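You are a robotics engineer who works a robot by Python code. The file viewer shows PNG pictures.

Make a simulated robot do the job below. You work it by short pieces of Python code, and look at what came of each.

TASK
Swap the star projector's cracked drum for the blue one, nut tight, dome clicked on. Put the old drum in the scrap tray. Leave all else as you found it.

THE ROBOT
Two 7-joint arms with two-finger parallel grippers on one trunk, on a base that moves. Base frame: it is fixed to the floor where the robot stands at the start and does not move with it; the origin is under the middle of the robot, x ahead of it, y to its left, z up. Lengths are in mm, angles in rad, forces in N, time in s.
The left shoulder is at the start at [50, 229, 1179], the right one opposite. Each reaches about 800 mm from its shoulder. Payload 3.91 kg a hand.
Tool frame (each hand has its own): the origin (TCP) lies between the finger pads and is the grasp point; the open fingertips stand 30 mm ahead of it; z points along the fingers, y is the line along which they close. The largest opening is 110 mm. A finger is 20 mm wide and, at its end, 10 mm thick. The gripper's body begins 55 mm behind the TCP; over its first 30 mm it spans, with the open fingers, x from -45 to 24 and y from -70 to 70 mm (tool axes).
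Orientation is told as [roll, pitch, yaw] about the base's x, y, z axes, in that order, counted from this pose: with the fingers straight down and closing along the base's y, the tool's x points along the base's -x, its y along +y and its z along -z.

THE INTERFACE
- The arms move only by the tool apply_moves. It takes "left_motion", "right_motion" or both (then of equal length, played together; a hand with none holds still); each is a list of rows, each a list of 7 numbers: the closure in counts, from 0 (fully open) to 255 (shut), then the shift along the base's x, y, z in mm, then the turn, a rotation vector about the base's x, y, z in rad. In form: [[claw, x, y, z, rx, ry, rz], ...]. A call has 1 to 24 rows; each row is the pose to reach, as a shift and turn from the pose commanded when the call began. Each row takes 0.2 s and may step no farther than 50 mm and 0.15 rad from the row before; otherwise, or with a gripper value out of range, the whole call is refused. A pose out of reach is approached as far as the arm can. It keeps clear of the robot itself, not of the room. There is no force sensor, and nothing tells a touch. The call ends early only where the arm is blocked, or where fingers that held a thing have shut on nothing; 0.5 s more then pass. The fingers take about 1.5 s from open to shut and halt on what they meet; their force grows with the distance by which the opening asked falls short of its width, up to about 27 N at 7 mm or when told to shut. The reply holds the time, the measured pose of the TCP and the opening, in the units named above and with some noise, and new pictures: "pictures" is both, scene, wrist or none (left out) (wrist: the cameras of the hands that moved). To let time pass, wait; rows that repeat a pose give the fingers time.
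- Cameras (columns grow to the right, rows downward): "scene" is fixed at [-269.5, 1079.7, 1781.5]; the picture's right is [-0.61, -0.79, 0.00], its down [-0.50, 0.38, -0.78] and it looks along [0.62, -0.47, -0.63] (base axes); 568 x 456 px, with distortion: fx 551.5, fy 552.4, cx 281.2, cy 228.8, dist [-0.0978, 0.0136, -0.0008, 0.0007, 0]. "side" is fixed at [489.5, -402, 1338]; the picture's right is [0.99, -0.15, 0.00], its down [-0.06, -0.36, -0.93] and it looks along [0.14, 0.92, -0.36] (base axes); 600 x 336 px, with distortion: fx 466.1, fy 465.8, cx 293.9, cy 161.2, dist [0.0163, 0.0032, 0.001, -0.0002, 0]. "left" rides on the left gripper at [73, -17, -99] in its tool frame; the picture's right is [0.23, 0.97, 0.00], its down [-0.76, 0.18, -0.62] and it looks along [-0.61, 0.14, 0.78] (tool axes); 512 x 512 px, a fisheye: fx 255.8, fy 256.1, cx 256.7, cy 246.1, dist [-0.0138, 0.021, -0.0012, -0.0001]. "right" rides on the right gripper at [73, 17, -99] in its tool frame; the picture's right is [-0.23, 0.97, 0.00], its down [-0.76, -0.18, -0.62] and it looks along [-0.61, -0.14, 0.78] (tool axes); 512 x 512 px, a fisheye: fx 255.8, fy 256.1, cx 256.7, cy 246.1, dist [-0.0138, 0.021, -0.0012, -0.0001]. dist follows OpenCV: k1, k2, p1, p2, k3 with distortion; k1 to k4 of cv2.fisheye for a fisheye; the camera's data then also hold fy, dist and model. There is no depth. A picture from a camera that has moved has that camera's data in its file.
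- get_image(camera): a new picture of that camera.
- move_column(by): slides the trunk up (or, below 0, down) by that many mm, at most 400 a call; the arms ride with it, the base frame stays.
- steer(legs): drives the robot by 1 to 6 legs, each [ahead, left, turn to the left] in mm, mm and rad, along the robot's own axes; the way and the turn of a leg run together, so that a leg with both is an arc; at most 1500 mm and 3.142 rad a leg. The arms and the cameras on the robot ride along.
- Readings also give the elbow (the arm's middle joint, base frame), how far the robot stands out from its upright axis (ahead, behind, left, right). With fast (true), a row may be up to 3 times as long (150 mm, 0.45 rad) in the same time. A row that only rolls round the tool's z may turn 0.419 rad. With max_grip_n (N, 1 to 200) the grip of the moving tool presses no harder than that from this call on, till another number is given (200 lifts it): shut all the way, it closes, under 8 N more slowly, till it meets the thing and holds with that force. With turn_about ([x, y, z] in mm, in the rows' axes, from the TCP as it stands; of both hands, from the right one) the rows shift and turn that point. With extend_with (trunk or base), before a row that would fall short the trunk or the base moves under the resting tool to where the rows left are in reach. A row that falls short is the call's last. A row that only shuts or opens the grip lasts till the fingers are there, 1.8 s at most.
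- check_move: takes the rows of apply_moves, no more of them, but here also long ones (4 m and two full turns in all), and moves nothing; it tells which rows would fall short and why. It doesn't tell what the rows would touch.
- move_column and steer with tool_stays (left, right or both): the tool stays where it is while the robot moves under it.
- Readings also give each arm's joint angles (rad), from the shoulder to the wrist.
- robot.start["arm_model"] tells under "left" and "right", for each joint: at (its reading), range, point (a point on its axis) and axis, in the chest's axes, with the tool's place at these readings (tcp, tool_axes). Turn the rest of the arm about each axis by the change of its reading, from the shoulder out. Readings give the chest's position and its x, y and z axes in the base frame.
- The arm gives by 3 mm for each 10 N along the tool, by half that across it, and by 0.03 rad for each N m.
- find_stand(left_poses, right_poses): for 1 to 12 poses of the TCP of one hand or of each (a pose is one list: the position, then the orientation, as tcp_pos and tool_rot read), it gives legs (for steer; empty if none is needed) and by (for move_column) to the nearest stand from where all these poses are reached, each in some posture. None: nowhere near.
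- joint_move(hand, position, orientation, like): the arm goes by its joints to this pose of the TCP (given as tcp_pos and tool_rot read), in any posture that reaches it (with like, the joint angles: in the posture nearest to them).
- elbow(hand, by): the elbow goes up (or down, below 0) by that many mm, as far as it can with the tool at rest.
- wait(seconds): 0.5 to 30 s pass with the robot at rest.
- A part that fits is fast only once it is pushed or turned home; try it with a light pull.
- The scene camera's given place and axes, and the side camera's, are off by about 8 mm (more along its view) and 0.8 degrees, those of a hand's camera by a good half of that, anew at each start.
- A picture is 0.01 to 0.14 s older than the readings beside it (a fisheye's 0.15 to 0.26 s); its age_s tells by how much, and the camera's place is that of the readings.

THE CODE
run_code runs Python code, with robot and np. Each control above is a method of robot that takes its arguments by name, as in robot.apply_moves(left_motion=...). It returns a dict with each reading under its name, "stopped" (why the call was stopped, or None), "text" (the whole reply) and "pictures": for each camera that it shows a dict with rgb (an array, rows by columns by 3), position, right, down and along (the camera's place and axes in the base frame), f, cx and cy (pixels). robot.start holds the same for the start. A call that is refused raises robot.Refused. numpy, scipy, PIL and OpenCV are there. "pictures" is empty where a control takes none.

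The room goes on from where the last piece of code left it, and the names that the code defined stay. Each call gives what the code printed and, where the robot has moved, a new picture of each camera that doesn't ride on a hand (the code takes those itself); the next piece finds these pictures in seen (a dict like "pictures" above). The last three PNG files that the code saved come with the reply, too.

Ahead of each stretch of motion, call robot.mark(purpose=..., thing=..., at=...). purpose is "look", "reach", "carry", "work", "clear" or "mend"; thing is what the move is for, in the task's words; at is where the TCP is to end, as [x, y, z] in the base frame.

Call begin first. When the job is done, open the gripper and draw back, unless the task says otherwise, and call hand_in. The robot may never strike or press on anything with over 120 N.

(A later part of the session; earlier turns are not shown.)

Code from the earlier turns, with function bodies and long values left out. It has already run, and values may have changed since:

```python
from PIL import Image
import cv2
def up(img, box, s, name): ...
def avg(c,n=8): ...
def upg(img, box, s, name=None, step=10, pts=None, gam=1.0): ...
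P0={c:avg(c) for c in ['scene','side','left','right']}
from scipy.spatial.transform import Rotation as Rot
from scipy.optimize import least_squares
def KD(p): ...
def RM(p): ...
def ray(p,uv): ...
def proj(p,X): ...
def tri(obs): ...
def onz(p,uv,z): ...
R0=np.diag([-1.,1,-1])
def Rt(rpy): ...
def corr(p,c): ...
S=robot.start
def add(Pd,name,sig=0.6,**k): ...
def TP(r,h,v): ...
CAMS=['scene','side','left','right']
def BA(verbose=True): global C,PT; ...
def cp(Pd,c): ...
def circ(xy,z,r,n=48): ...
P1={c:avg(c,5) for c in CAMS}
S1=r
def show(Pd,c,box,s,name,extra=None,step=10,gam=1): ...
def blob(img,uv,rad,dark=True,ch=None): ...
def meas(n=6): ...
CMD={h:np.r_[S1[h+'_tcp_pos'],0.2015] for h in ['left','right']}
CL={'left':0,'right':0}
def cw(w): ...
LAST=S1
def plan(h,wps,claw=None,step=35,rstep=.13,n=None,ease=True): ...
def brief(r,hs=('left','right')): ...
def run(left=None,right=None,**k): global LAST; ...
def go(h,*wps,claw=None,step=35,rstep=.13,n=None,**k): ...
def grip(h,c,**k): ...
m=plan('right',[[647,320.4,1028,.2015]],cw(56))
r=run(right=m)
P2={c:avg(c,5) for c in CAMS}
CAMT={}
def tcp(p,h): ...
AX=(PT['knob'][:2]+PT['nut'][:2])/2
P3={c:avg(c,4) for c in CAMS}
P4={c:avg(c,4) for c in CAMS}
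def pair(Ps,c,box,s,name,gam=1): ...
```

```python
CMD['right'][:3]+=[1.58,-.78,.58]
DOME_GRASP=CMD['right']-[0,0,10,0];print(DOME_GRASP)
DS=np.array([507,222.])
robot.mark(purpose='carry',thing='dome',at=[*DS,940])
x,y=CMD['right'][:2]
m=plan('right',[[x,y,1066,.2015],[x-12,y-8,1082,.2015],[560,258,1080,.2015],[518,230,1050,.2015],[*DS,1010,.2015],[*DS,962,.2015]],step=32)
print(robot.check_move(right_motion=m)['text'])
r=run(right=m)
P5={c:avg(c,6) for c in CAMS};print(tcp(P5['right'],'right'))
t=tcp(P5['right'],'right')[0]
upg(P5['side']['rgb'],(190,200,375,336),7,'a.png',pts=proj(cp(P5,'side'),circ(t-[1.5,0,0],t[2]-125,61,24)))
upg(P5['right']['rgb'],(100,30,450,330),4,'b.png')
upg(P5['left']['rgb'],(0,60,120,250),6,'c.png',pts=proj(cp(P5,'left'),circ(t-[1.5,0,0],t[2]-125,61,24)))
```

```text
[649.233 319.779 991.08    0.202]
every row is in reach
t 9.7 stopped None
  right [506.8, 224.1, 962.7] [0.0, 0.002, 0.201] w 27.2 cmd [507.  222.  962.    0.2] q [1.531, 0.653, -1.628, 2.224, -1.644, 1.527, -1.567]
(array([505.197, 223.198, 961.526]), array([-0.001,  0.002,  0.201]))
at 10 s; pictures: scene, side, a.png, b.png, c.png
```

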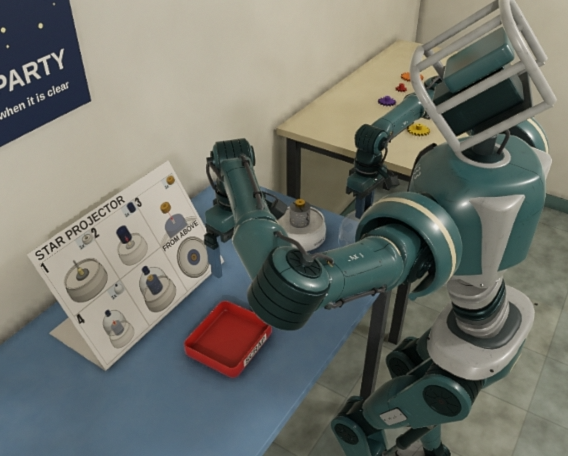

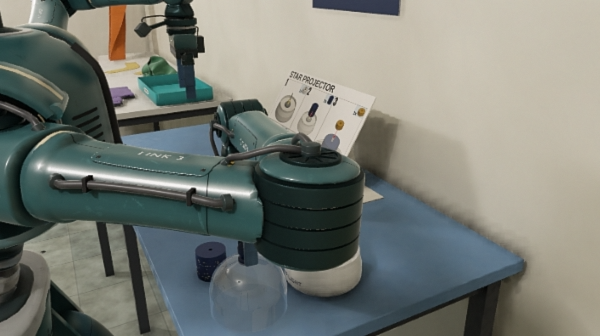

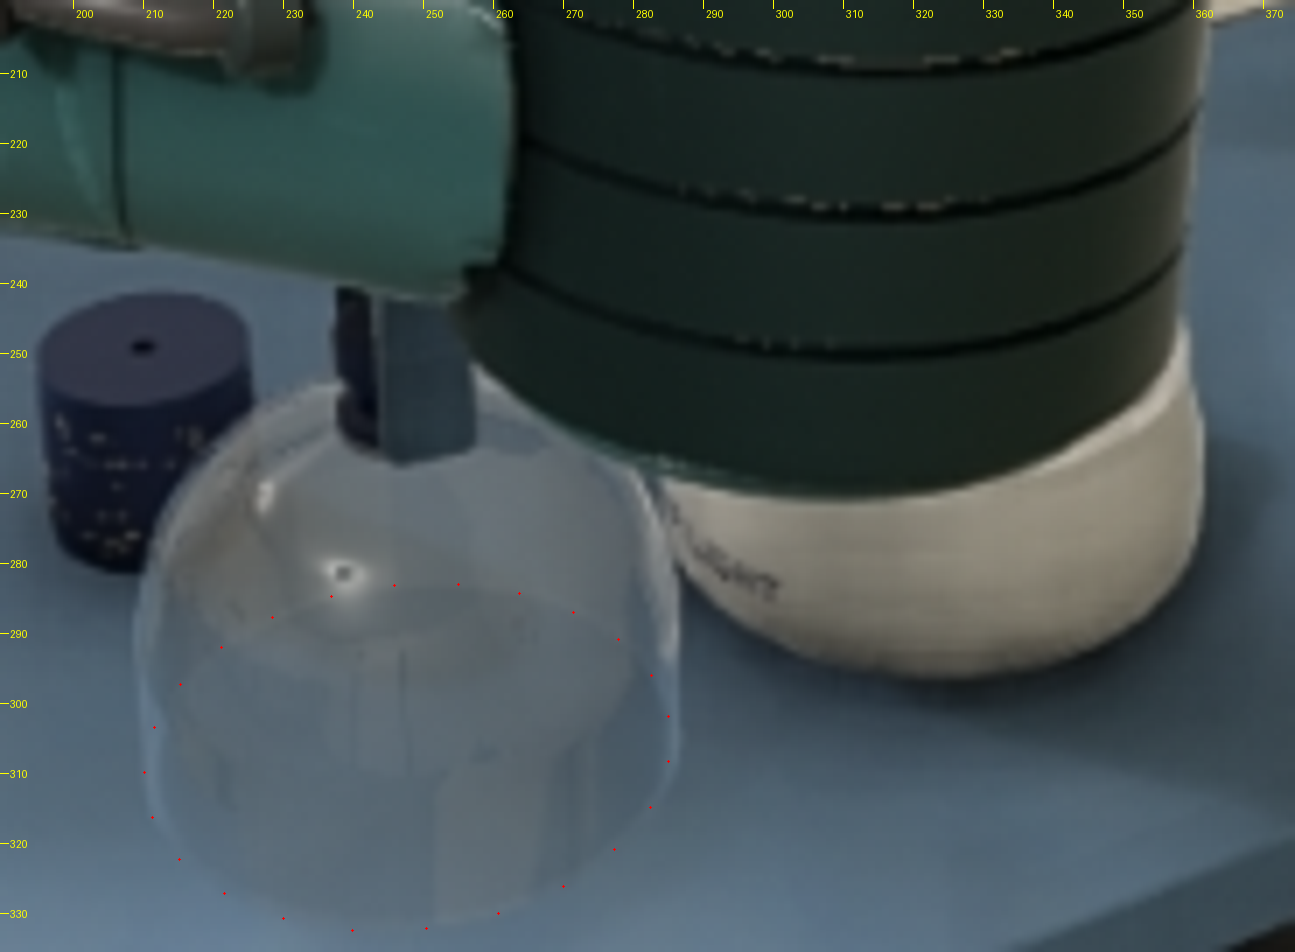

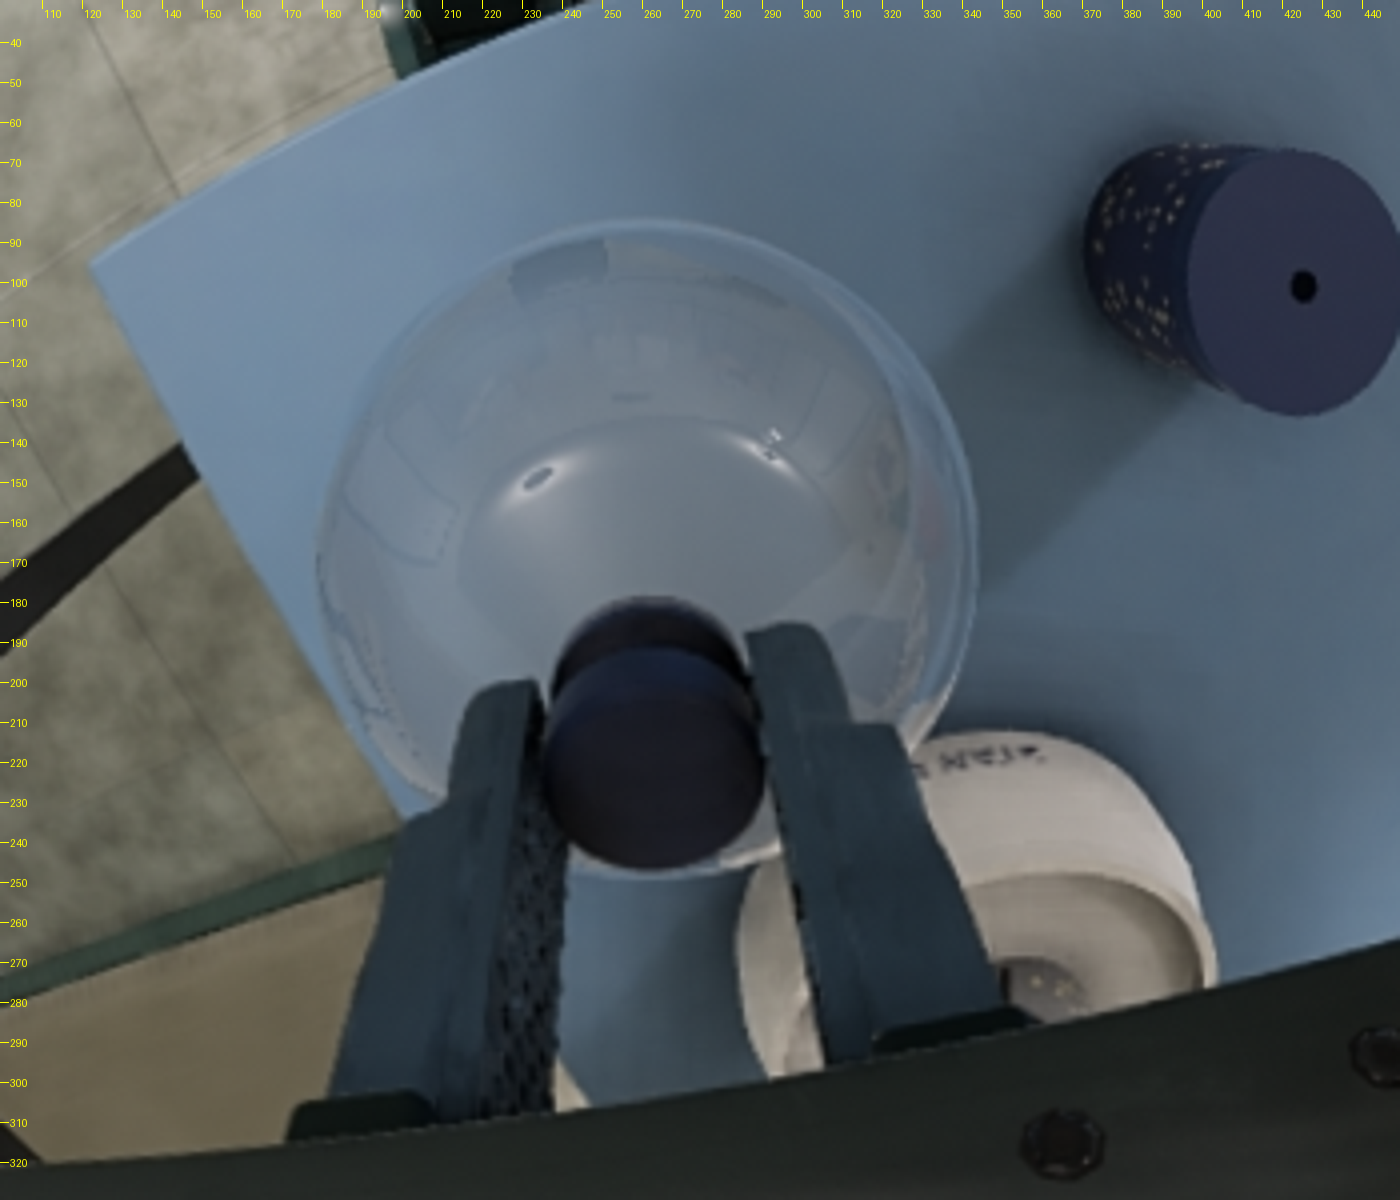

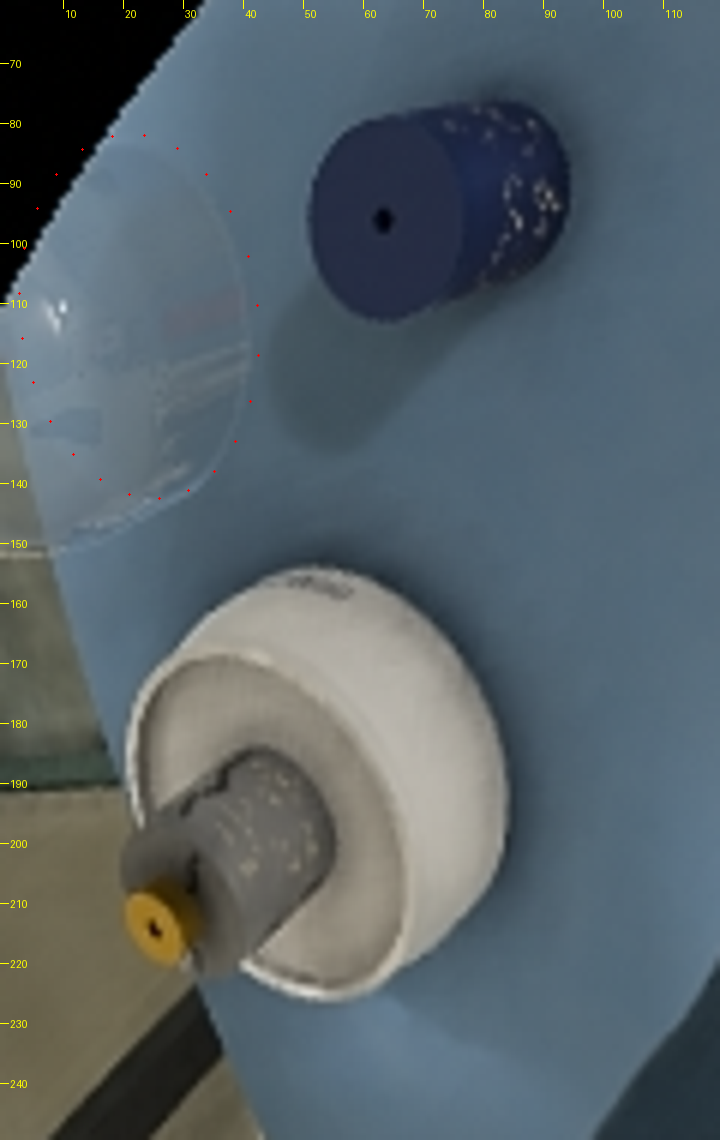

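```python
add(P5,'drum',1.0,right=blob(P5['right']['rgb'],(425.4,101.2),6))
BA(False);print(PT['drum'],PT['tFR'],PT['nut'])
go('right',[*DS,938.5,.2015],step=8)
P6={c:avg(c,3) for c in ['right','side']};print(tcp(P6['right'],'right'))
robot.mark(purpose='clear',thing='dome',at=[*DS,985])
grip('right',cw(46))
P7={c:avg(c,3) for c in ['right','side']};print(tcp(P7['right'],'right'))
pair([P6,P7],'right',(160,70,370,300),4,'a.png');pair([P6,P7],'side',(195,230,300,336),7,'b.png')
AX=PT['nut'][:2].copy()
m=plan('right',[[*DS,972,.2015],[518,230,996,-.2],[*AX,1000,-2.9]],step=34,rstep=.4)
print(np.array(m).round(2));print(robot.check_move(right_motion=m)['text'])
```

```text
[443.007 354.919 867.313] [436.474  87.158 812.714] [647.886 320.384 932.276]
t 10.6 stopped None
  right [506.5, 222.7, 941.6] [-0.003, 0.001, 0.204] w 27.3 cmd [507.  222.  938.5   0.2] q [1.504, 0.649, -1.679, 2.21, -1.702, 1.487, -1.573]
(array([506.339, 223.319, 941.736]), array([-0.002,  0.001,  0.201]))
t 11.1 stopped None
  right [506.9, 222.6, 939.5] [-0.003, 0.001, 0.204] w 45.9 cmd [507.  222.  938.5   0.2] q [1.499, 0.649, -1.684, 2.208, -1.707, 1.484, -1.573]
(array([505.642, 221.868, 938.266]), array([-0.004,  0.002,  0.2  ]))
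[[148.     0.     0.    33.01   0.     0.     0.  ]
 [148.    10.48   7.63  56.38   0.     0.    -0.38]
 [148.    28.78  20.37  58.05   0.     0.    -0.77]
 [148.    47.46  33.37  58.62   0.     0.    -1.16]
 [148.    66.15  46.38  59.2    0.     0.    -1.55]
 [148.    84.83  59.38  59.77   0.     0.    -1.94]
 [148.   103.52  72.38  60.35   0.     0.    -2.32]
 [148.   122.2   85.38  60.92   0.     0.    -2.71]
 [148.   140.89  98.38  61.5    0.     0.    -3.1 ]]
every row is in reach
at 11 s; pictures: scene, side, a.png, b.png
```

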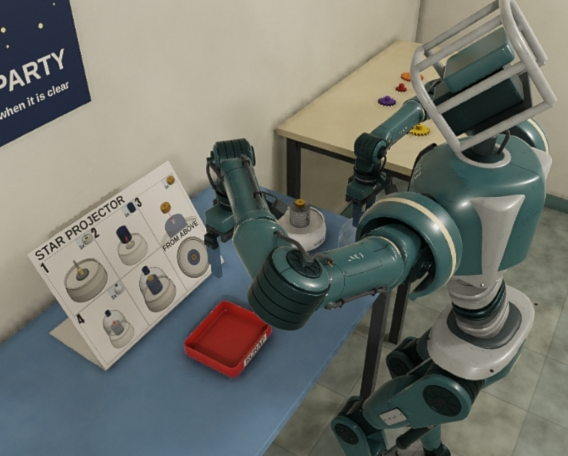

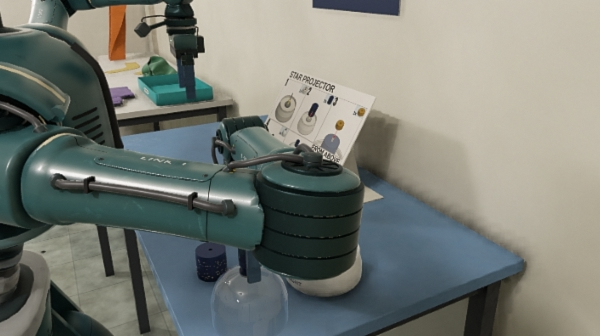

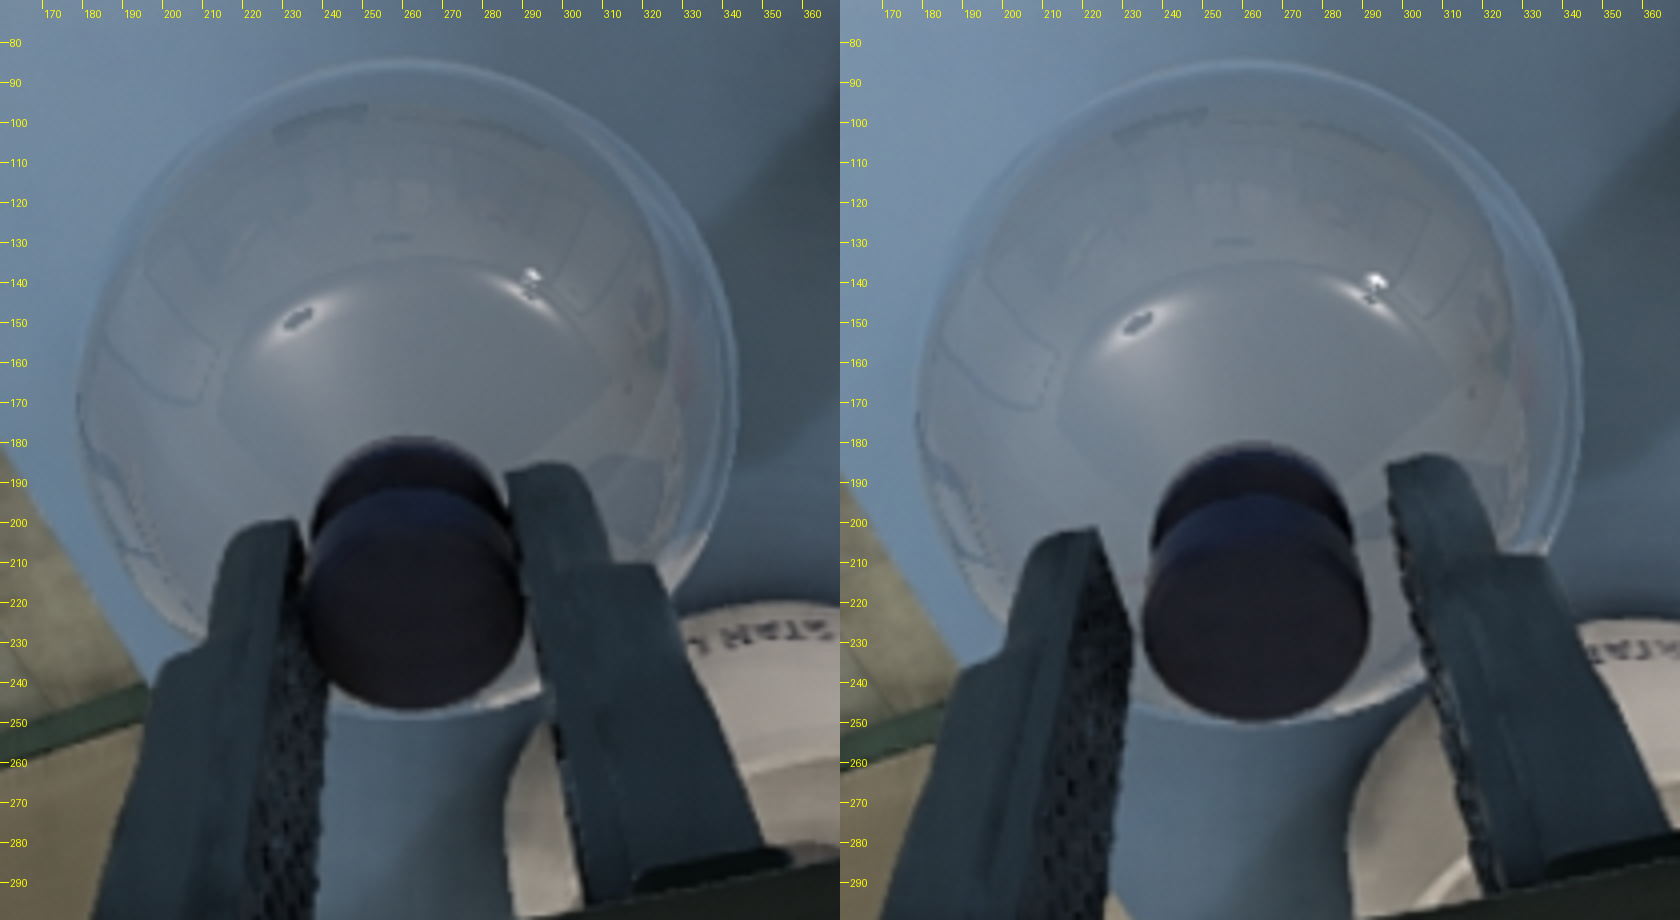

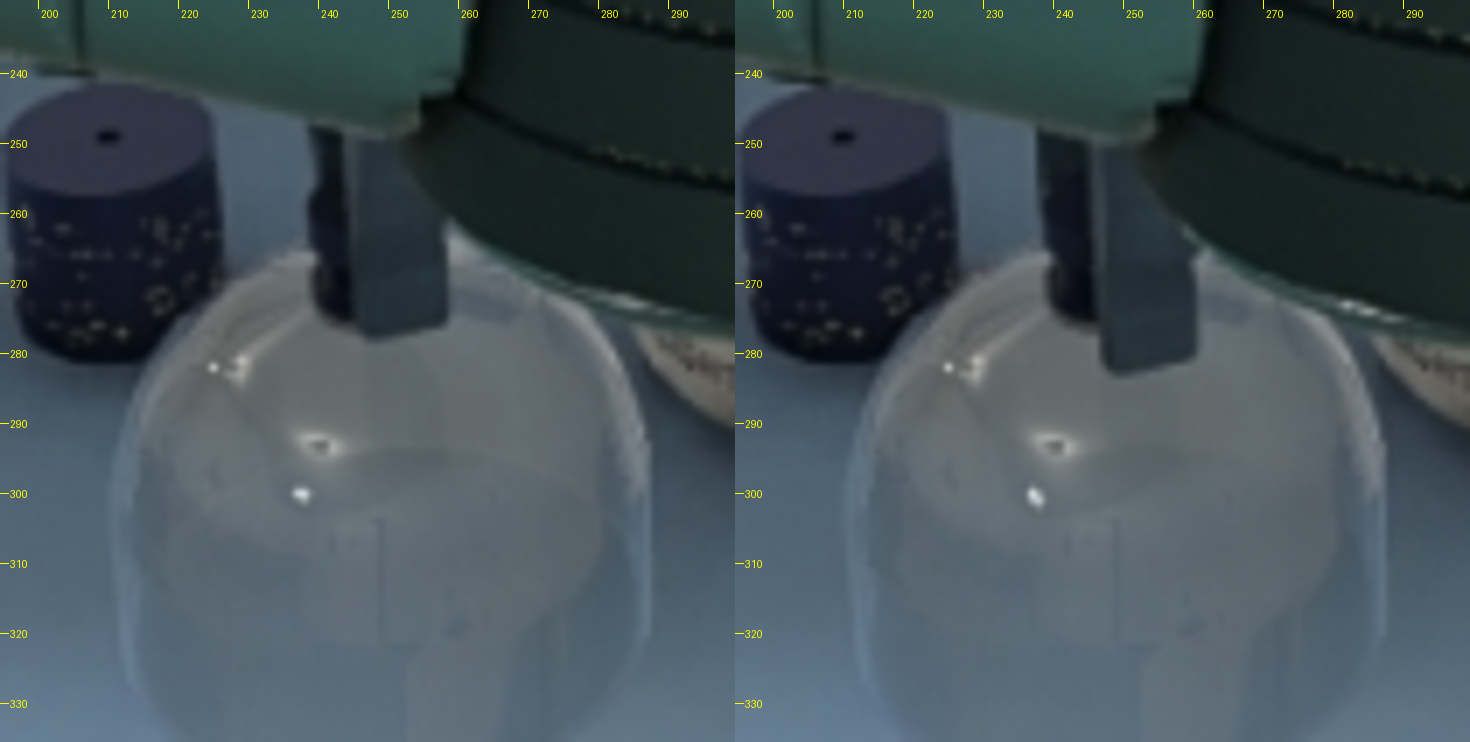

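```python
robot.mark(purpose='reach',thing='nut',at=[*AX,954])
m=plan('right',[[*DS,985,.2015],[518,230,998,-.2],[*AX,1000,-2.9]],step=24,rstep=.39)
r=run(right=m,fast=True);print([l for l in r['text'].split('\n') if 'allow' in l])
P8={c:avg(c,6) for c in CAMS};print(tcp(P8['right'],'right'))
show(P8,'right',(170,70,370,270),5,'a.png');show(P8,'left',(0,130,120,300),6,'b.png');show(P8,'scene',(250,130,370,260),6,'c.png')
```

```text
t 13.6 stopped None
  right [648.3, 318.3, 1001.3] [0.005, -0.003, -2.907] w 45.9 cmd [ 647.89  320.38 1000.     -2.9 ] q [1.635, 0.305, -1.616, 1.478, -1.506, 1.555, 1.136]
["right joints allow a turn about the tool's z of: [1.92, -4.014]"]
(array([ 649.194,  318.922, 1001.934]), array([ 0.004, -0.003, -2.907]))
at 14 s; pictures: scene, side, a.png, b.png, c.png
```

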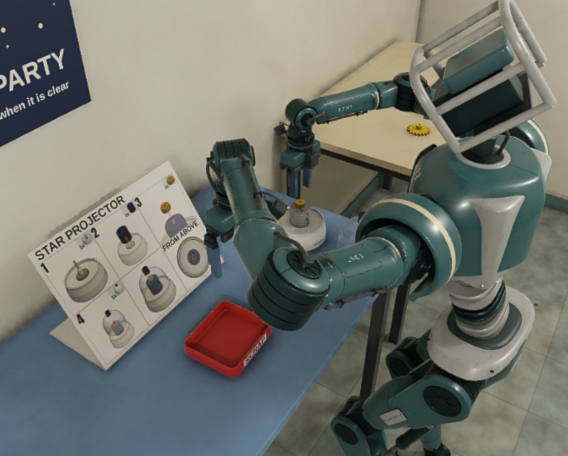

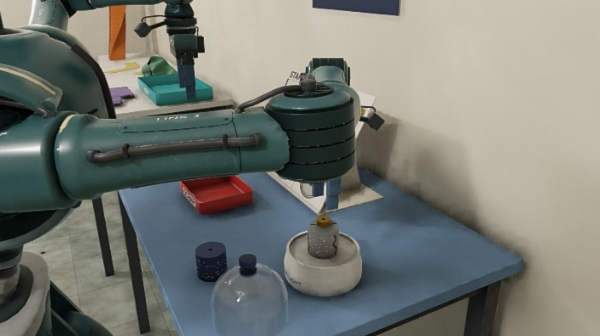

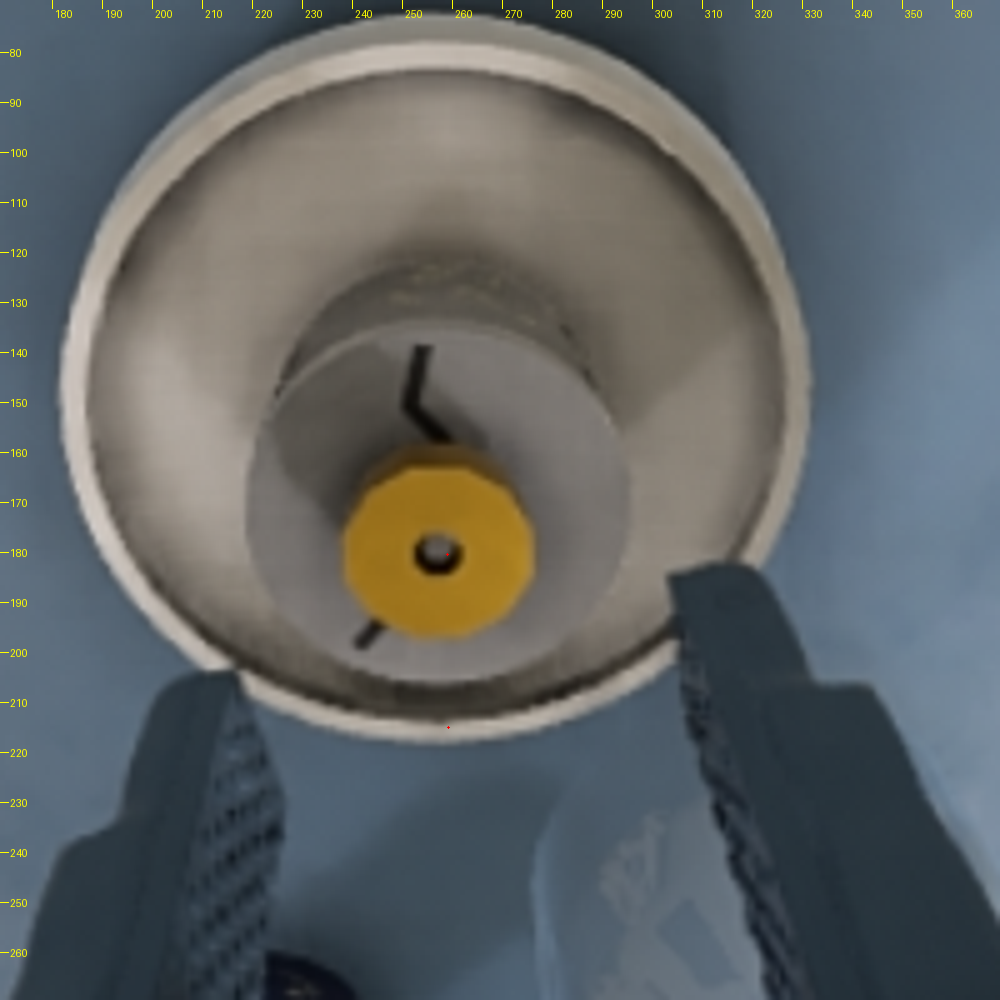

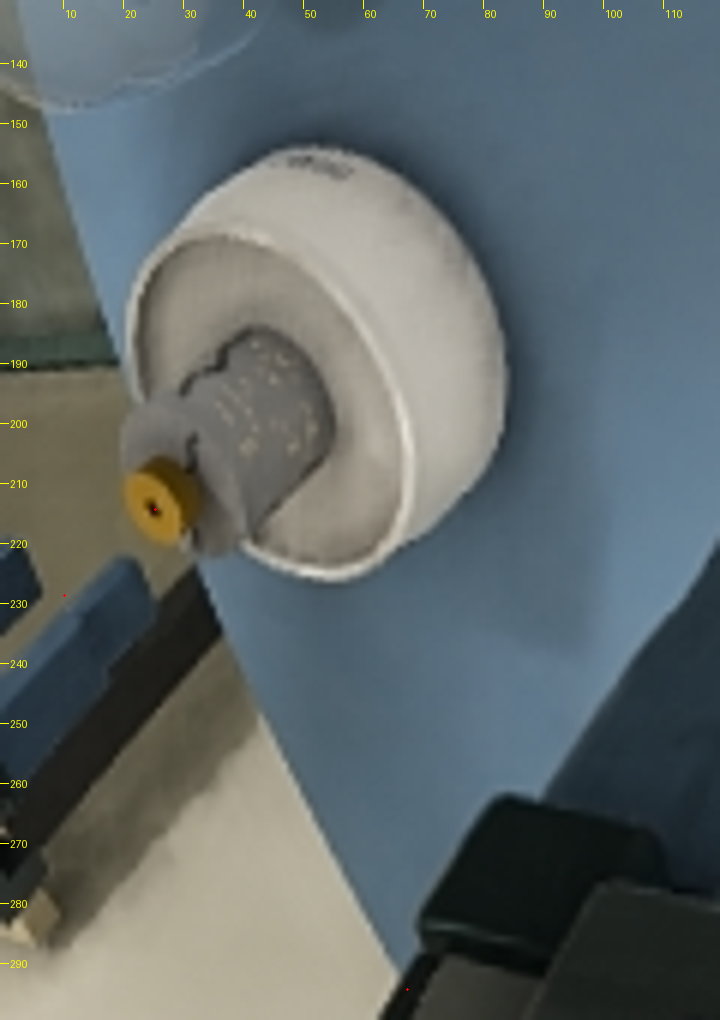

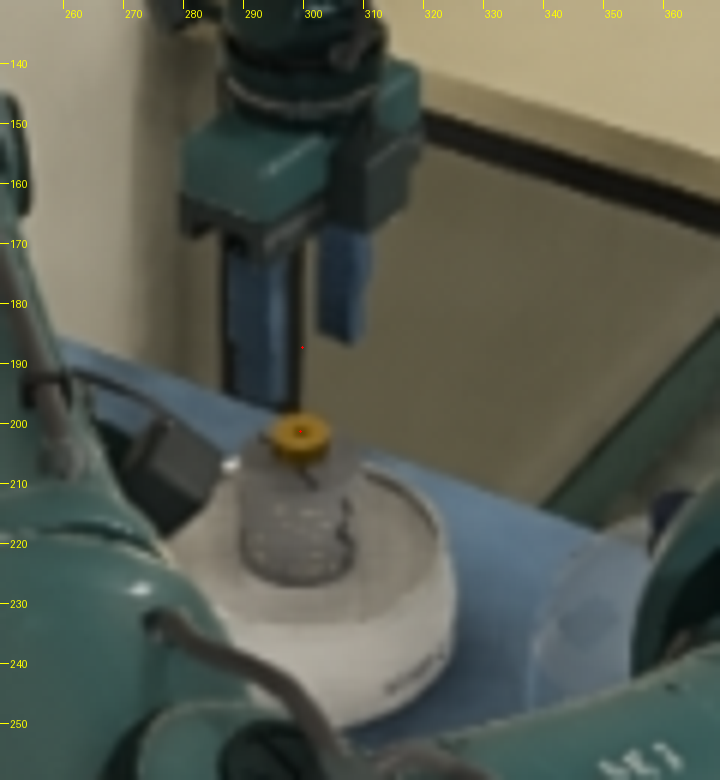

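```python
from scipy.ndimage import map_coordinates,gaussian_filter
def rect(q,c,z,half=20,res=.1):
    g=np.arange(-half,half+1e-6,res);X,Y=np.meshgrid(c[0]+g,c[1]-g)
    uv=proj(q,np.c_[X.ravel(),Y.ravel(),np.full(X.size,z)]).reshape(*X.shape,2).astype(np.float32)
    return cv2.remap(q['rgb'],uv[...,0],uv[...,1],cv2.INTER_CUBIC)
def edges(q,c,z,r0,r1,f=lambda im:im.mean(2),sign=-1,n=120):
    g=f(q['rgb'].astype(float));out=[]
    rr=np.arange(r0,r1,.05)
    for a in np.linspace(0,2*np.pi,n,endpoint=False):
        uv=proj(q,np.c_[c[0]+rr*np.cos(a),c[1]+rr*np.sin(a),np.full(len(rr),z)])
        v=gaussian_filter(map_coordinates(g,[uv[:,1],uv[:,0]],order=1),5,order=1,mode='nearest');v=v*sign if sign else abs(v)
        i=v.argmax();out.append([c[0]+rr[i]*np.cos(a),c[1]+rr[i]*np.sin(a),a,v[i]])
    return np.array(out)
def fitc(e):
    s=least_squares(lambda x:np.hypot(e[:,0]-x[0],e[:,1]-x[1])-x[2],[*e[:,:2].mean(0),np.std(e[:,0])*1.4],loss='cauchy',f_scale=.25)
    return s.x,np.median(abs(s.fun))
def nutfit(q,c,z):
    e=edges(q,c,z,10,15.5,f=lambda im:im[...,0]-im[...,2]);x,err=fitc(e)
    a=np.arctan2(e[:,1]-x[1],e[:,0]-x[0]);rr=np.clip(np.hypot(e[:,0]-x[0],e[:,1]-x[1])-x[2],-.5,.5)
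    F=np.mean(rr*np.exp(12j*a));return x,err,(np.angle(F)/12+np.pi/12)%(np.pi/6),abs(F)
q=cp(P8,'right');o=nutfit(q,AX,932.3);print(o)
uv=proj(q,[*o[0][:2],932.3])[0];print(uv)
add(P8,'nut',.7,right=uv);BA()
q=cp(P8,'right');print(nutfit(q,AX,PT['nut'][2]))
for z in [919,921,923]: print(z,fitc(edges(q,AX,z,25,31,sign=0)))
for z in [872,875,878]: print(z,fitc(edges(q,AX,z,58,65,sign=1)))
Image.fromarray(rect(q,AX,932.3,20,.05)).save('a.png')
```

```text
(array([647.825, 321.571,  12.962]), np.float64(0.09387896482138469), np.float64(0.011043974908915788), np.float64(0.06456891519677861))
[257.178 180.414]
cost 20.06283326965569
scene [-1.  -3.4 -7.4] [-0.007  0.003 -0.004]
side [-2.7 -0.8 -1.6] [ 0.008  0.005 -0.004]
left [-4.2 -3.1 -1.3] [-0.004  0.001 -0.003]
right [-1.4 -0.3  8.2] [-0.003  0.007 -0.005]
cBL [545.7 945.6 816.1]
cBR [685.9 545.6 816.3]
cTL [ 687.8  994.9 1078. ]
cTR [ 825.9  598.3 1080.6]
cbase [868.3 612.5 814.7]
cn1 [689.6 629.3 874.9]
cn2 [ 757.9  654.4 1000.5]
drum [443.  355.3 867.3]
knob [647.5 321.1 977.6]
nut [647.8 321.  932.3]
poster [ 916.   727.3 1246.2]
tBR [1050.7  306.9  813.6]
tFR [436.5  87.6 812.8]
res right knob [-0.9  1. ]
(array([647.859, 321.229,  12.957]), np.float64(0.09796213181955782), np.float64(0.011799519835074185), np.float64(0.05899787735423942))
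919 (array([648.989, 321.468,  28.839]), np.float64(0.3064445121341084))
921 (array([649.641, 321.338,  28.456]), np.float64(0.3232353732934037))
923 (array([649.8  , 321.273,  27.741]), np.float64(0.2342265000512338))
872 (array([647.865, 321.3  ,  63.62 ]), np.float64(0.11962520281951328))
875 (array([648.792, 321.383,  62.798]), np.float64(0.14912225481121766))
878 (array([649.772, 321.398,  61.933]), np.float64(0.17097347184131806))
at 14 s; pictures: a.png
```

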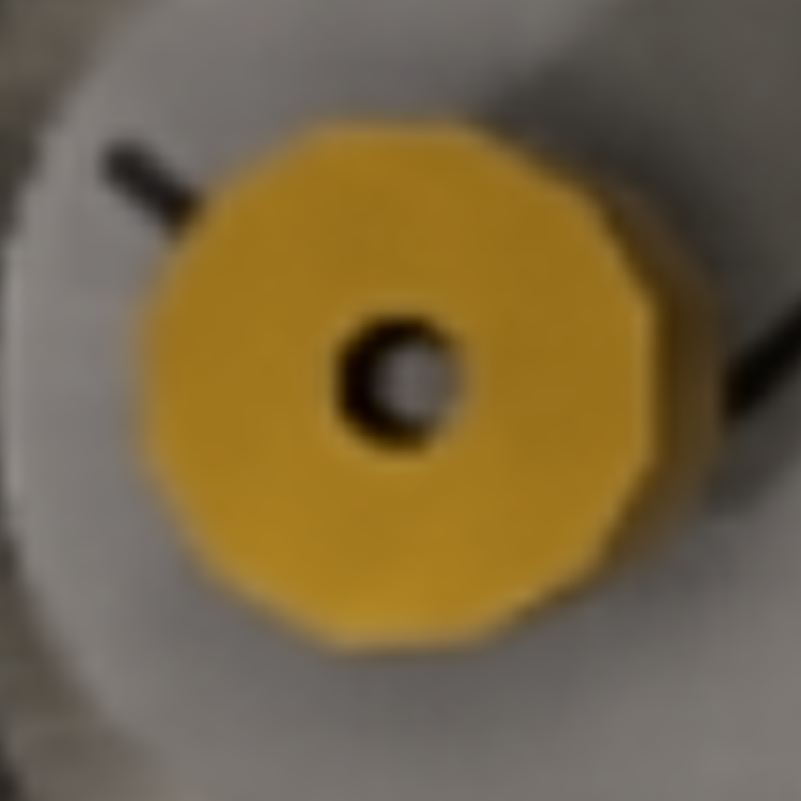

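```python
AX=np.array([647.8,321.2])
m=plan('right',[[647.6,321.9,962,-4.55],[647.6,321.9,954,-4.70]],step=9,rstep=.39)
r=run(right=m,fast=True);print([l for l in r['text'].split('\n') if 'allow' in l])
P9={c:avg(c,6) for c in CAMS};t=tcp(P9['right'],'right');print(t)
q=cp(P9,'right');o=nutfit(q,AX,932.3);print(o,o[0][:2]-t[0][:2])
show(P9,'right',(170,90,370,290),5,'a.png');show(P9,'left',(0,160,80,260),10,'b.png');show(P9,'scene',(270,170,330,240),12,'c.png')
```

```text
t 15.1 stopped None
  right [649.1, 320.4, 954.1] [0.001, 0.003, 1.579] w 45.9 cmd [647.6 321.9 954.   -4.7] q [1.573, 0.297, -1.682, 1.47, -1.559, 1.463, 2.937]
["right joints allow a turn about the tool's z of: [0.0, -5.934]"]
(array([647.593, 319.921, 955.828]), array([0.   , 0.002, 1.578]))
(array([645.565, 320.228,  12.708]), np.float64(0.10911839560263026), np.float64(0.030654917192310865), np.float64(0.036072752433084845)) [-2.028  0.306]
at 15 s; pictures: scene, side, a.png, b.png, c.png
```

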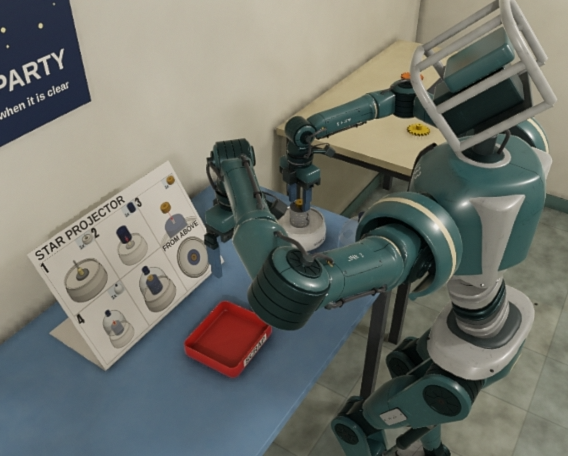

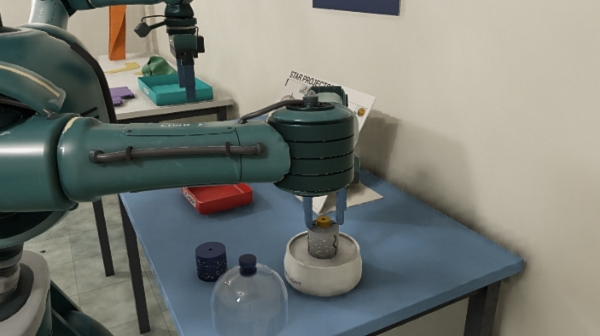

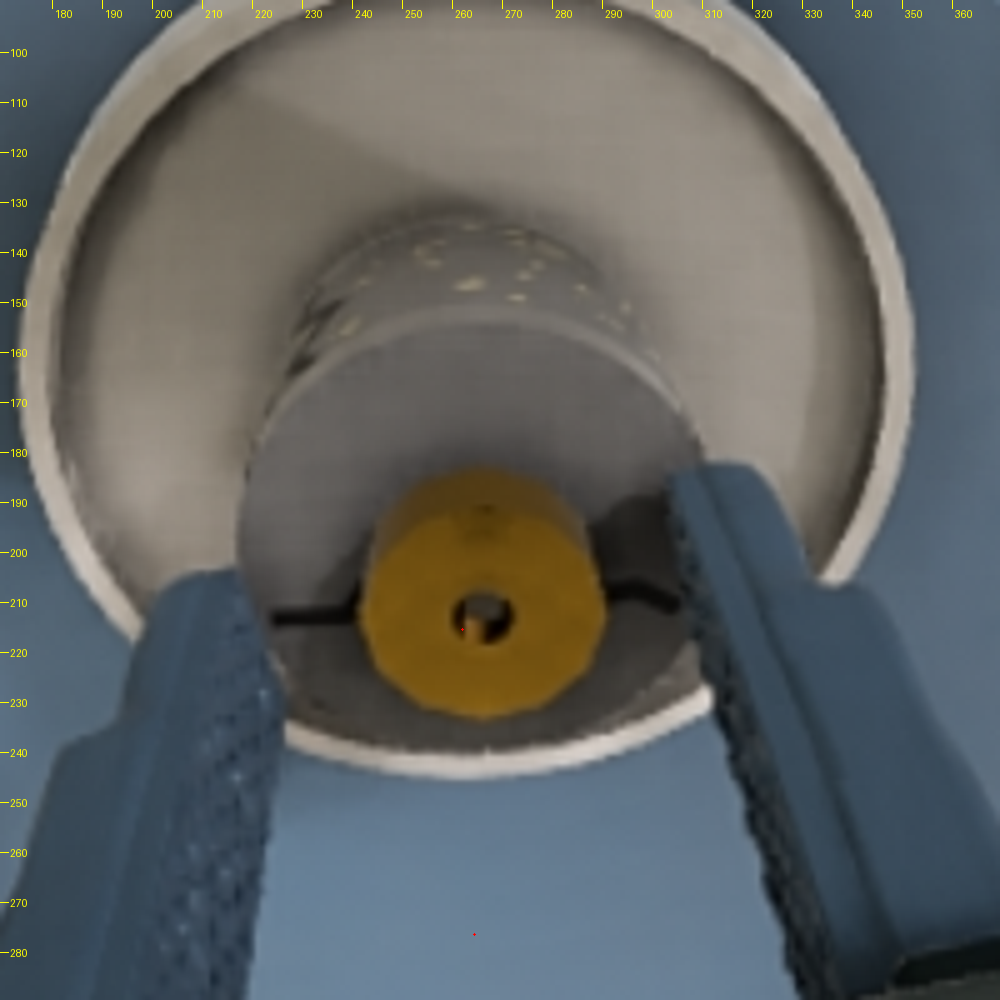

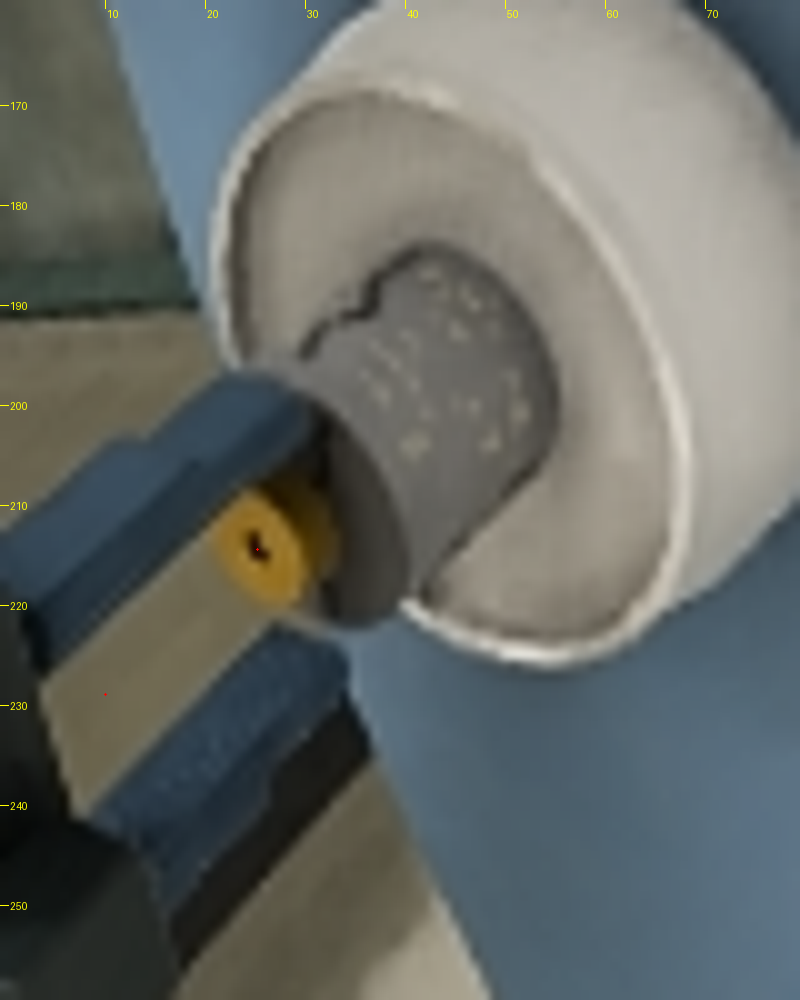

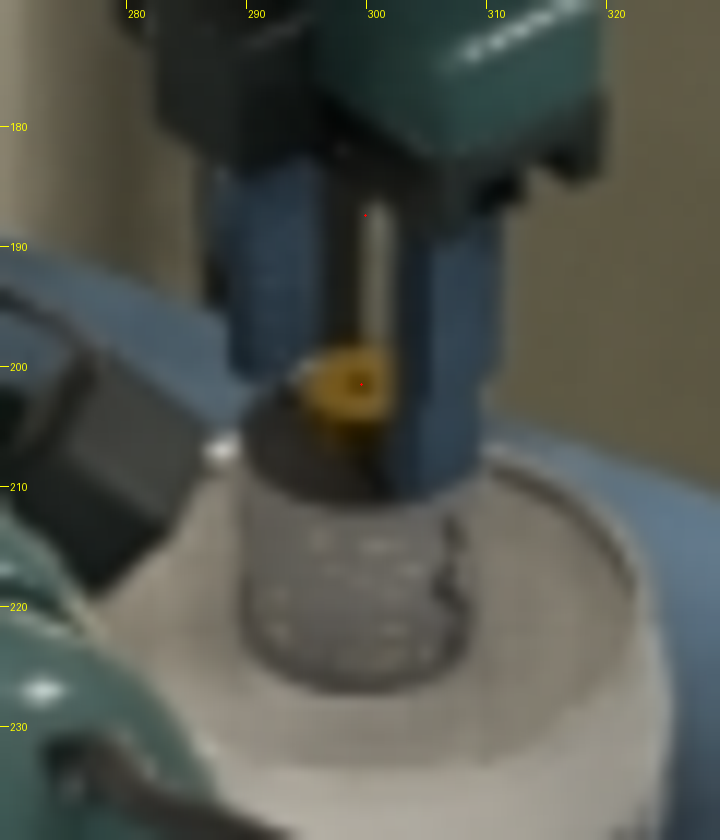

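```python
for i in range(3): print(robot.get_image(camera='right')['pictures']['right']['position'])
fp=[TP(r,'right',(a,b,30)) for a in (-9,9) for b in (-33,-23,23,33)]
upg(P9['side']['rgb'],(295,195,355,245),18,'a.png',pts=proj(cp(P9,'side'),np.vstack(fp+[circ(AX,922,27.5),circ(AX,932.3,12.7,12)])),step=5,gam=.7)
def toolcam(p,h):
    q=dict(p);q['position']=CAMT[h][0].copy();q['right'],q['down'],q['along']=CAMT[h][1].T;return corr(q,C[h])
q=toolcam(P9['right'],'right')
for z in [21,23,25]: print(z,nutfit(q,(0,0),z))
for uv in [(216.7,203.3),(226.5,229),(303,184.5)]: print(onz(q,uv,30))
for uv in [(233.5,199.3),(285.3,187.5)]: print(onz(q,uv,30))
Image.fromarray(rect(q,(0,0),22.5,30,.06)).save('b.png')
```

```text
[ 631.8  247.2 1054.6]
[ 631.8  247.2 1054.6]
[ 631.8  247.2 1054.6]
21 (array([ 1.106,  2.254, 12.514]), np.float64(0.14391156916684622), np.float64(0.4867509521454343), np.float64(0.031930807040179164))
23 (array([ 0.051,  2.212, 12.692]), np.float64(0.09869383247473706), np.float64(0.48474161559982554), np.float64(0.05611875729010983))
25 (array([-1.108,  1.975, 12.879]), np.float64(0.10376680264899285), np.float64(0.4806793635263766), np.float64(0.0554517603999244))
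[  8.481 -23.375  30.   ]
[ -9.168 -23.211  30.   ]
[ 8.844 24.206 30.   ]
[  8.558 -13.721  30.   ]
[ 9.066 14.71  30.   ]
at 15 s; pictures: a.png, b.png
```

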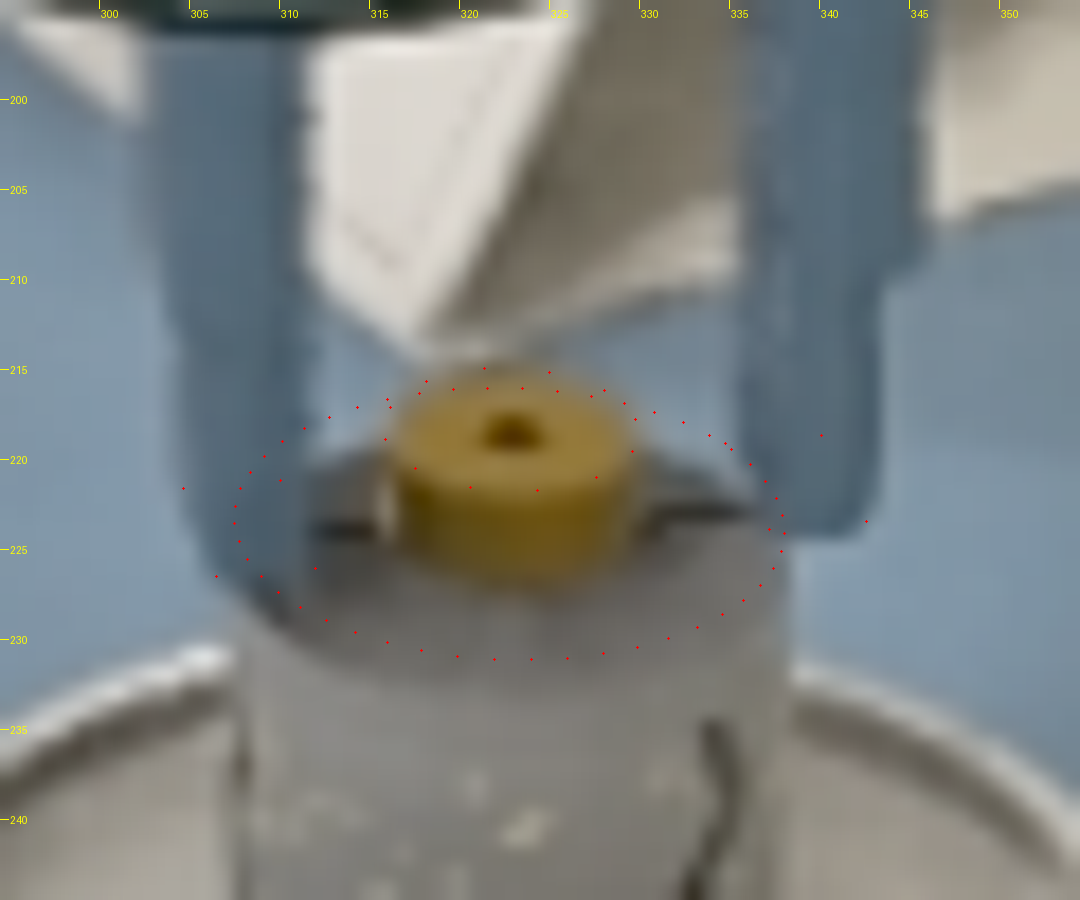

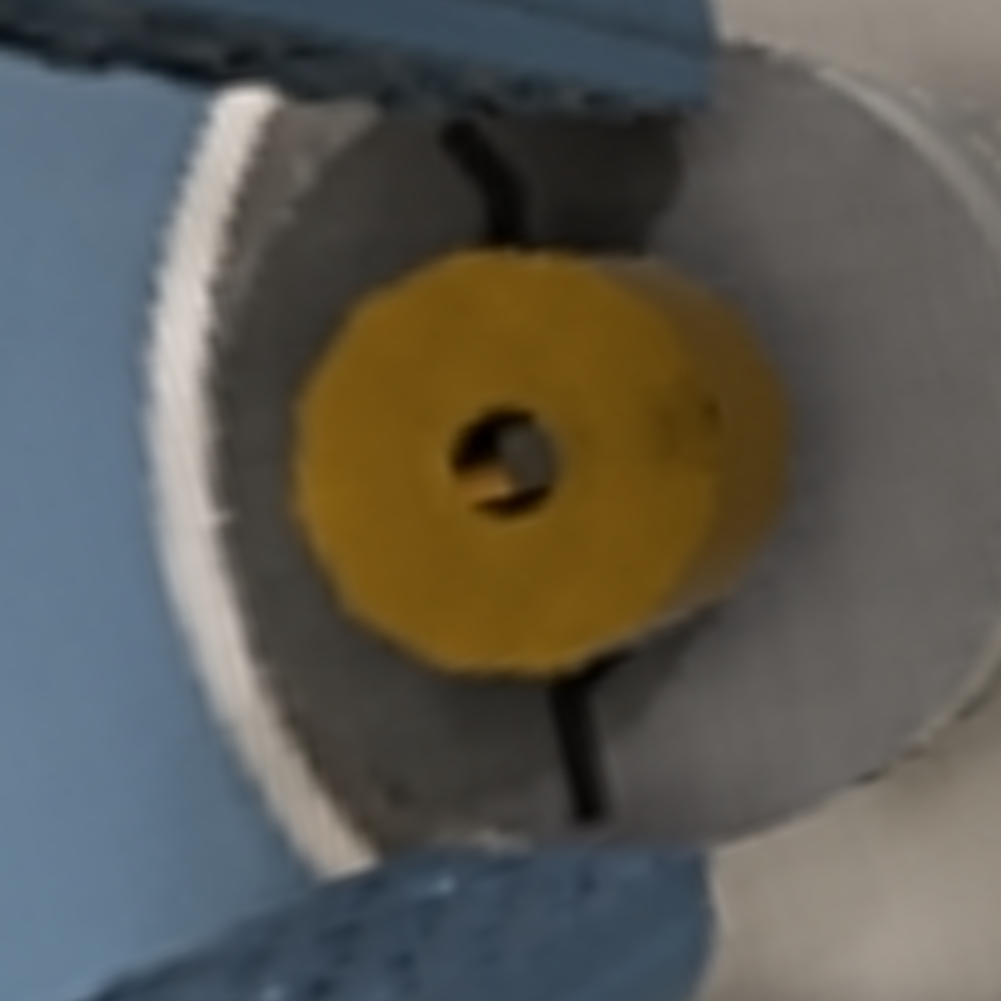

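```python
NA=np.array([646.0,321.6])
m=plan('right',[[*NA,953.8,-4.70]],claw=cw(34));m.append([255]+m[-1][1:])
r=run(right=m)
Q0={c:avg(c,5) for c in CAMS}
robot.mark(purpose='work',thing='nut',at=[*NA,954])
r=go('right',[*NA,953.8,-4.0],rstep=.18)
Q1={c:avg(c,5) for c in CAMS}
for Q in (Q0,Q1): print(tcp(Q['right'],'right'),nutfit(toolcam(Q['right'],'right'),(0,0),22))
pair([Q0,Q1],'right',(170,80,360,270),4,'a.png');pair([Q0,Q1],'side',(270,190,375,305),7,'b.png')
```

```text
t 15.8 stopped None
  right [646.4, 323.2, 954.7] [0.001, 0.003, 1.581] w 23.5 cmd [646.  321.6 953.8  -4.7] q [1.573, 0.297, -1.682, 1.475, -1.559, 1.463, 2.941]
t 17.0 stopped None
  right [645.8, 321.4, 955.3] [-0.001, 0.0, 2.283] w 23.2 cmd [646.  321.6 953.8  -4. ] q [1.567, 0.302, -1.676, 1.482, -1.566, 1.466, 2.241]
(array([647.35 , 320.742, 954.994]), array([-0.002,  0.002,  1.578])) (array([-0.945,  0.514, 12.9  ]), np.float64(0.10832465354624787), np.float64(0.44064485284376004), np.float64(0.07820904200249822))
(array([645.944, 318.944, 955.1  ]), array([0.002, 0.   , 2.282])) (array([-0.86 ,  0.313, 12.782]), np.float64(0.1646002647424778), np.float64(0.41447982909008385), np.float64(0.03622473933231735))
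at 17 s; pictures: scene, side, a.png, b.png
```

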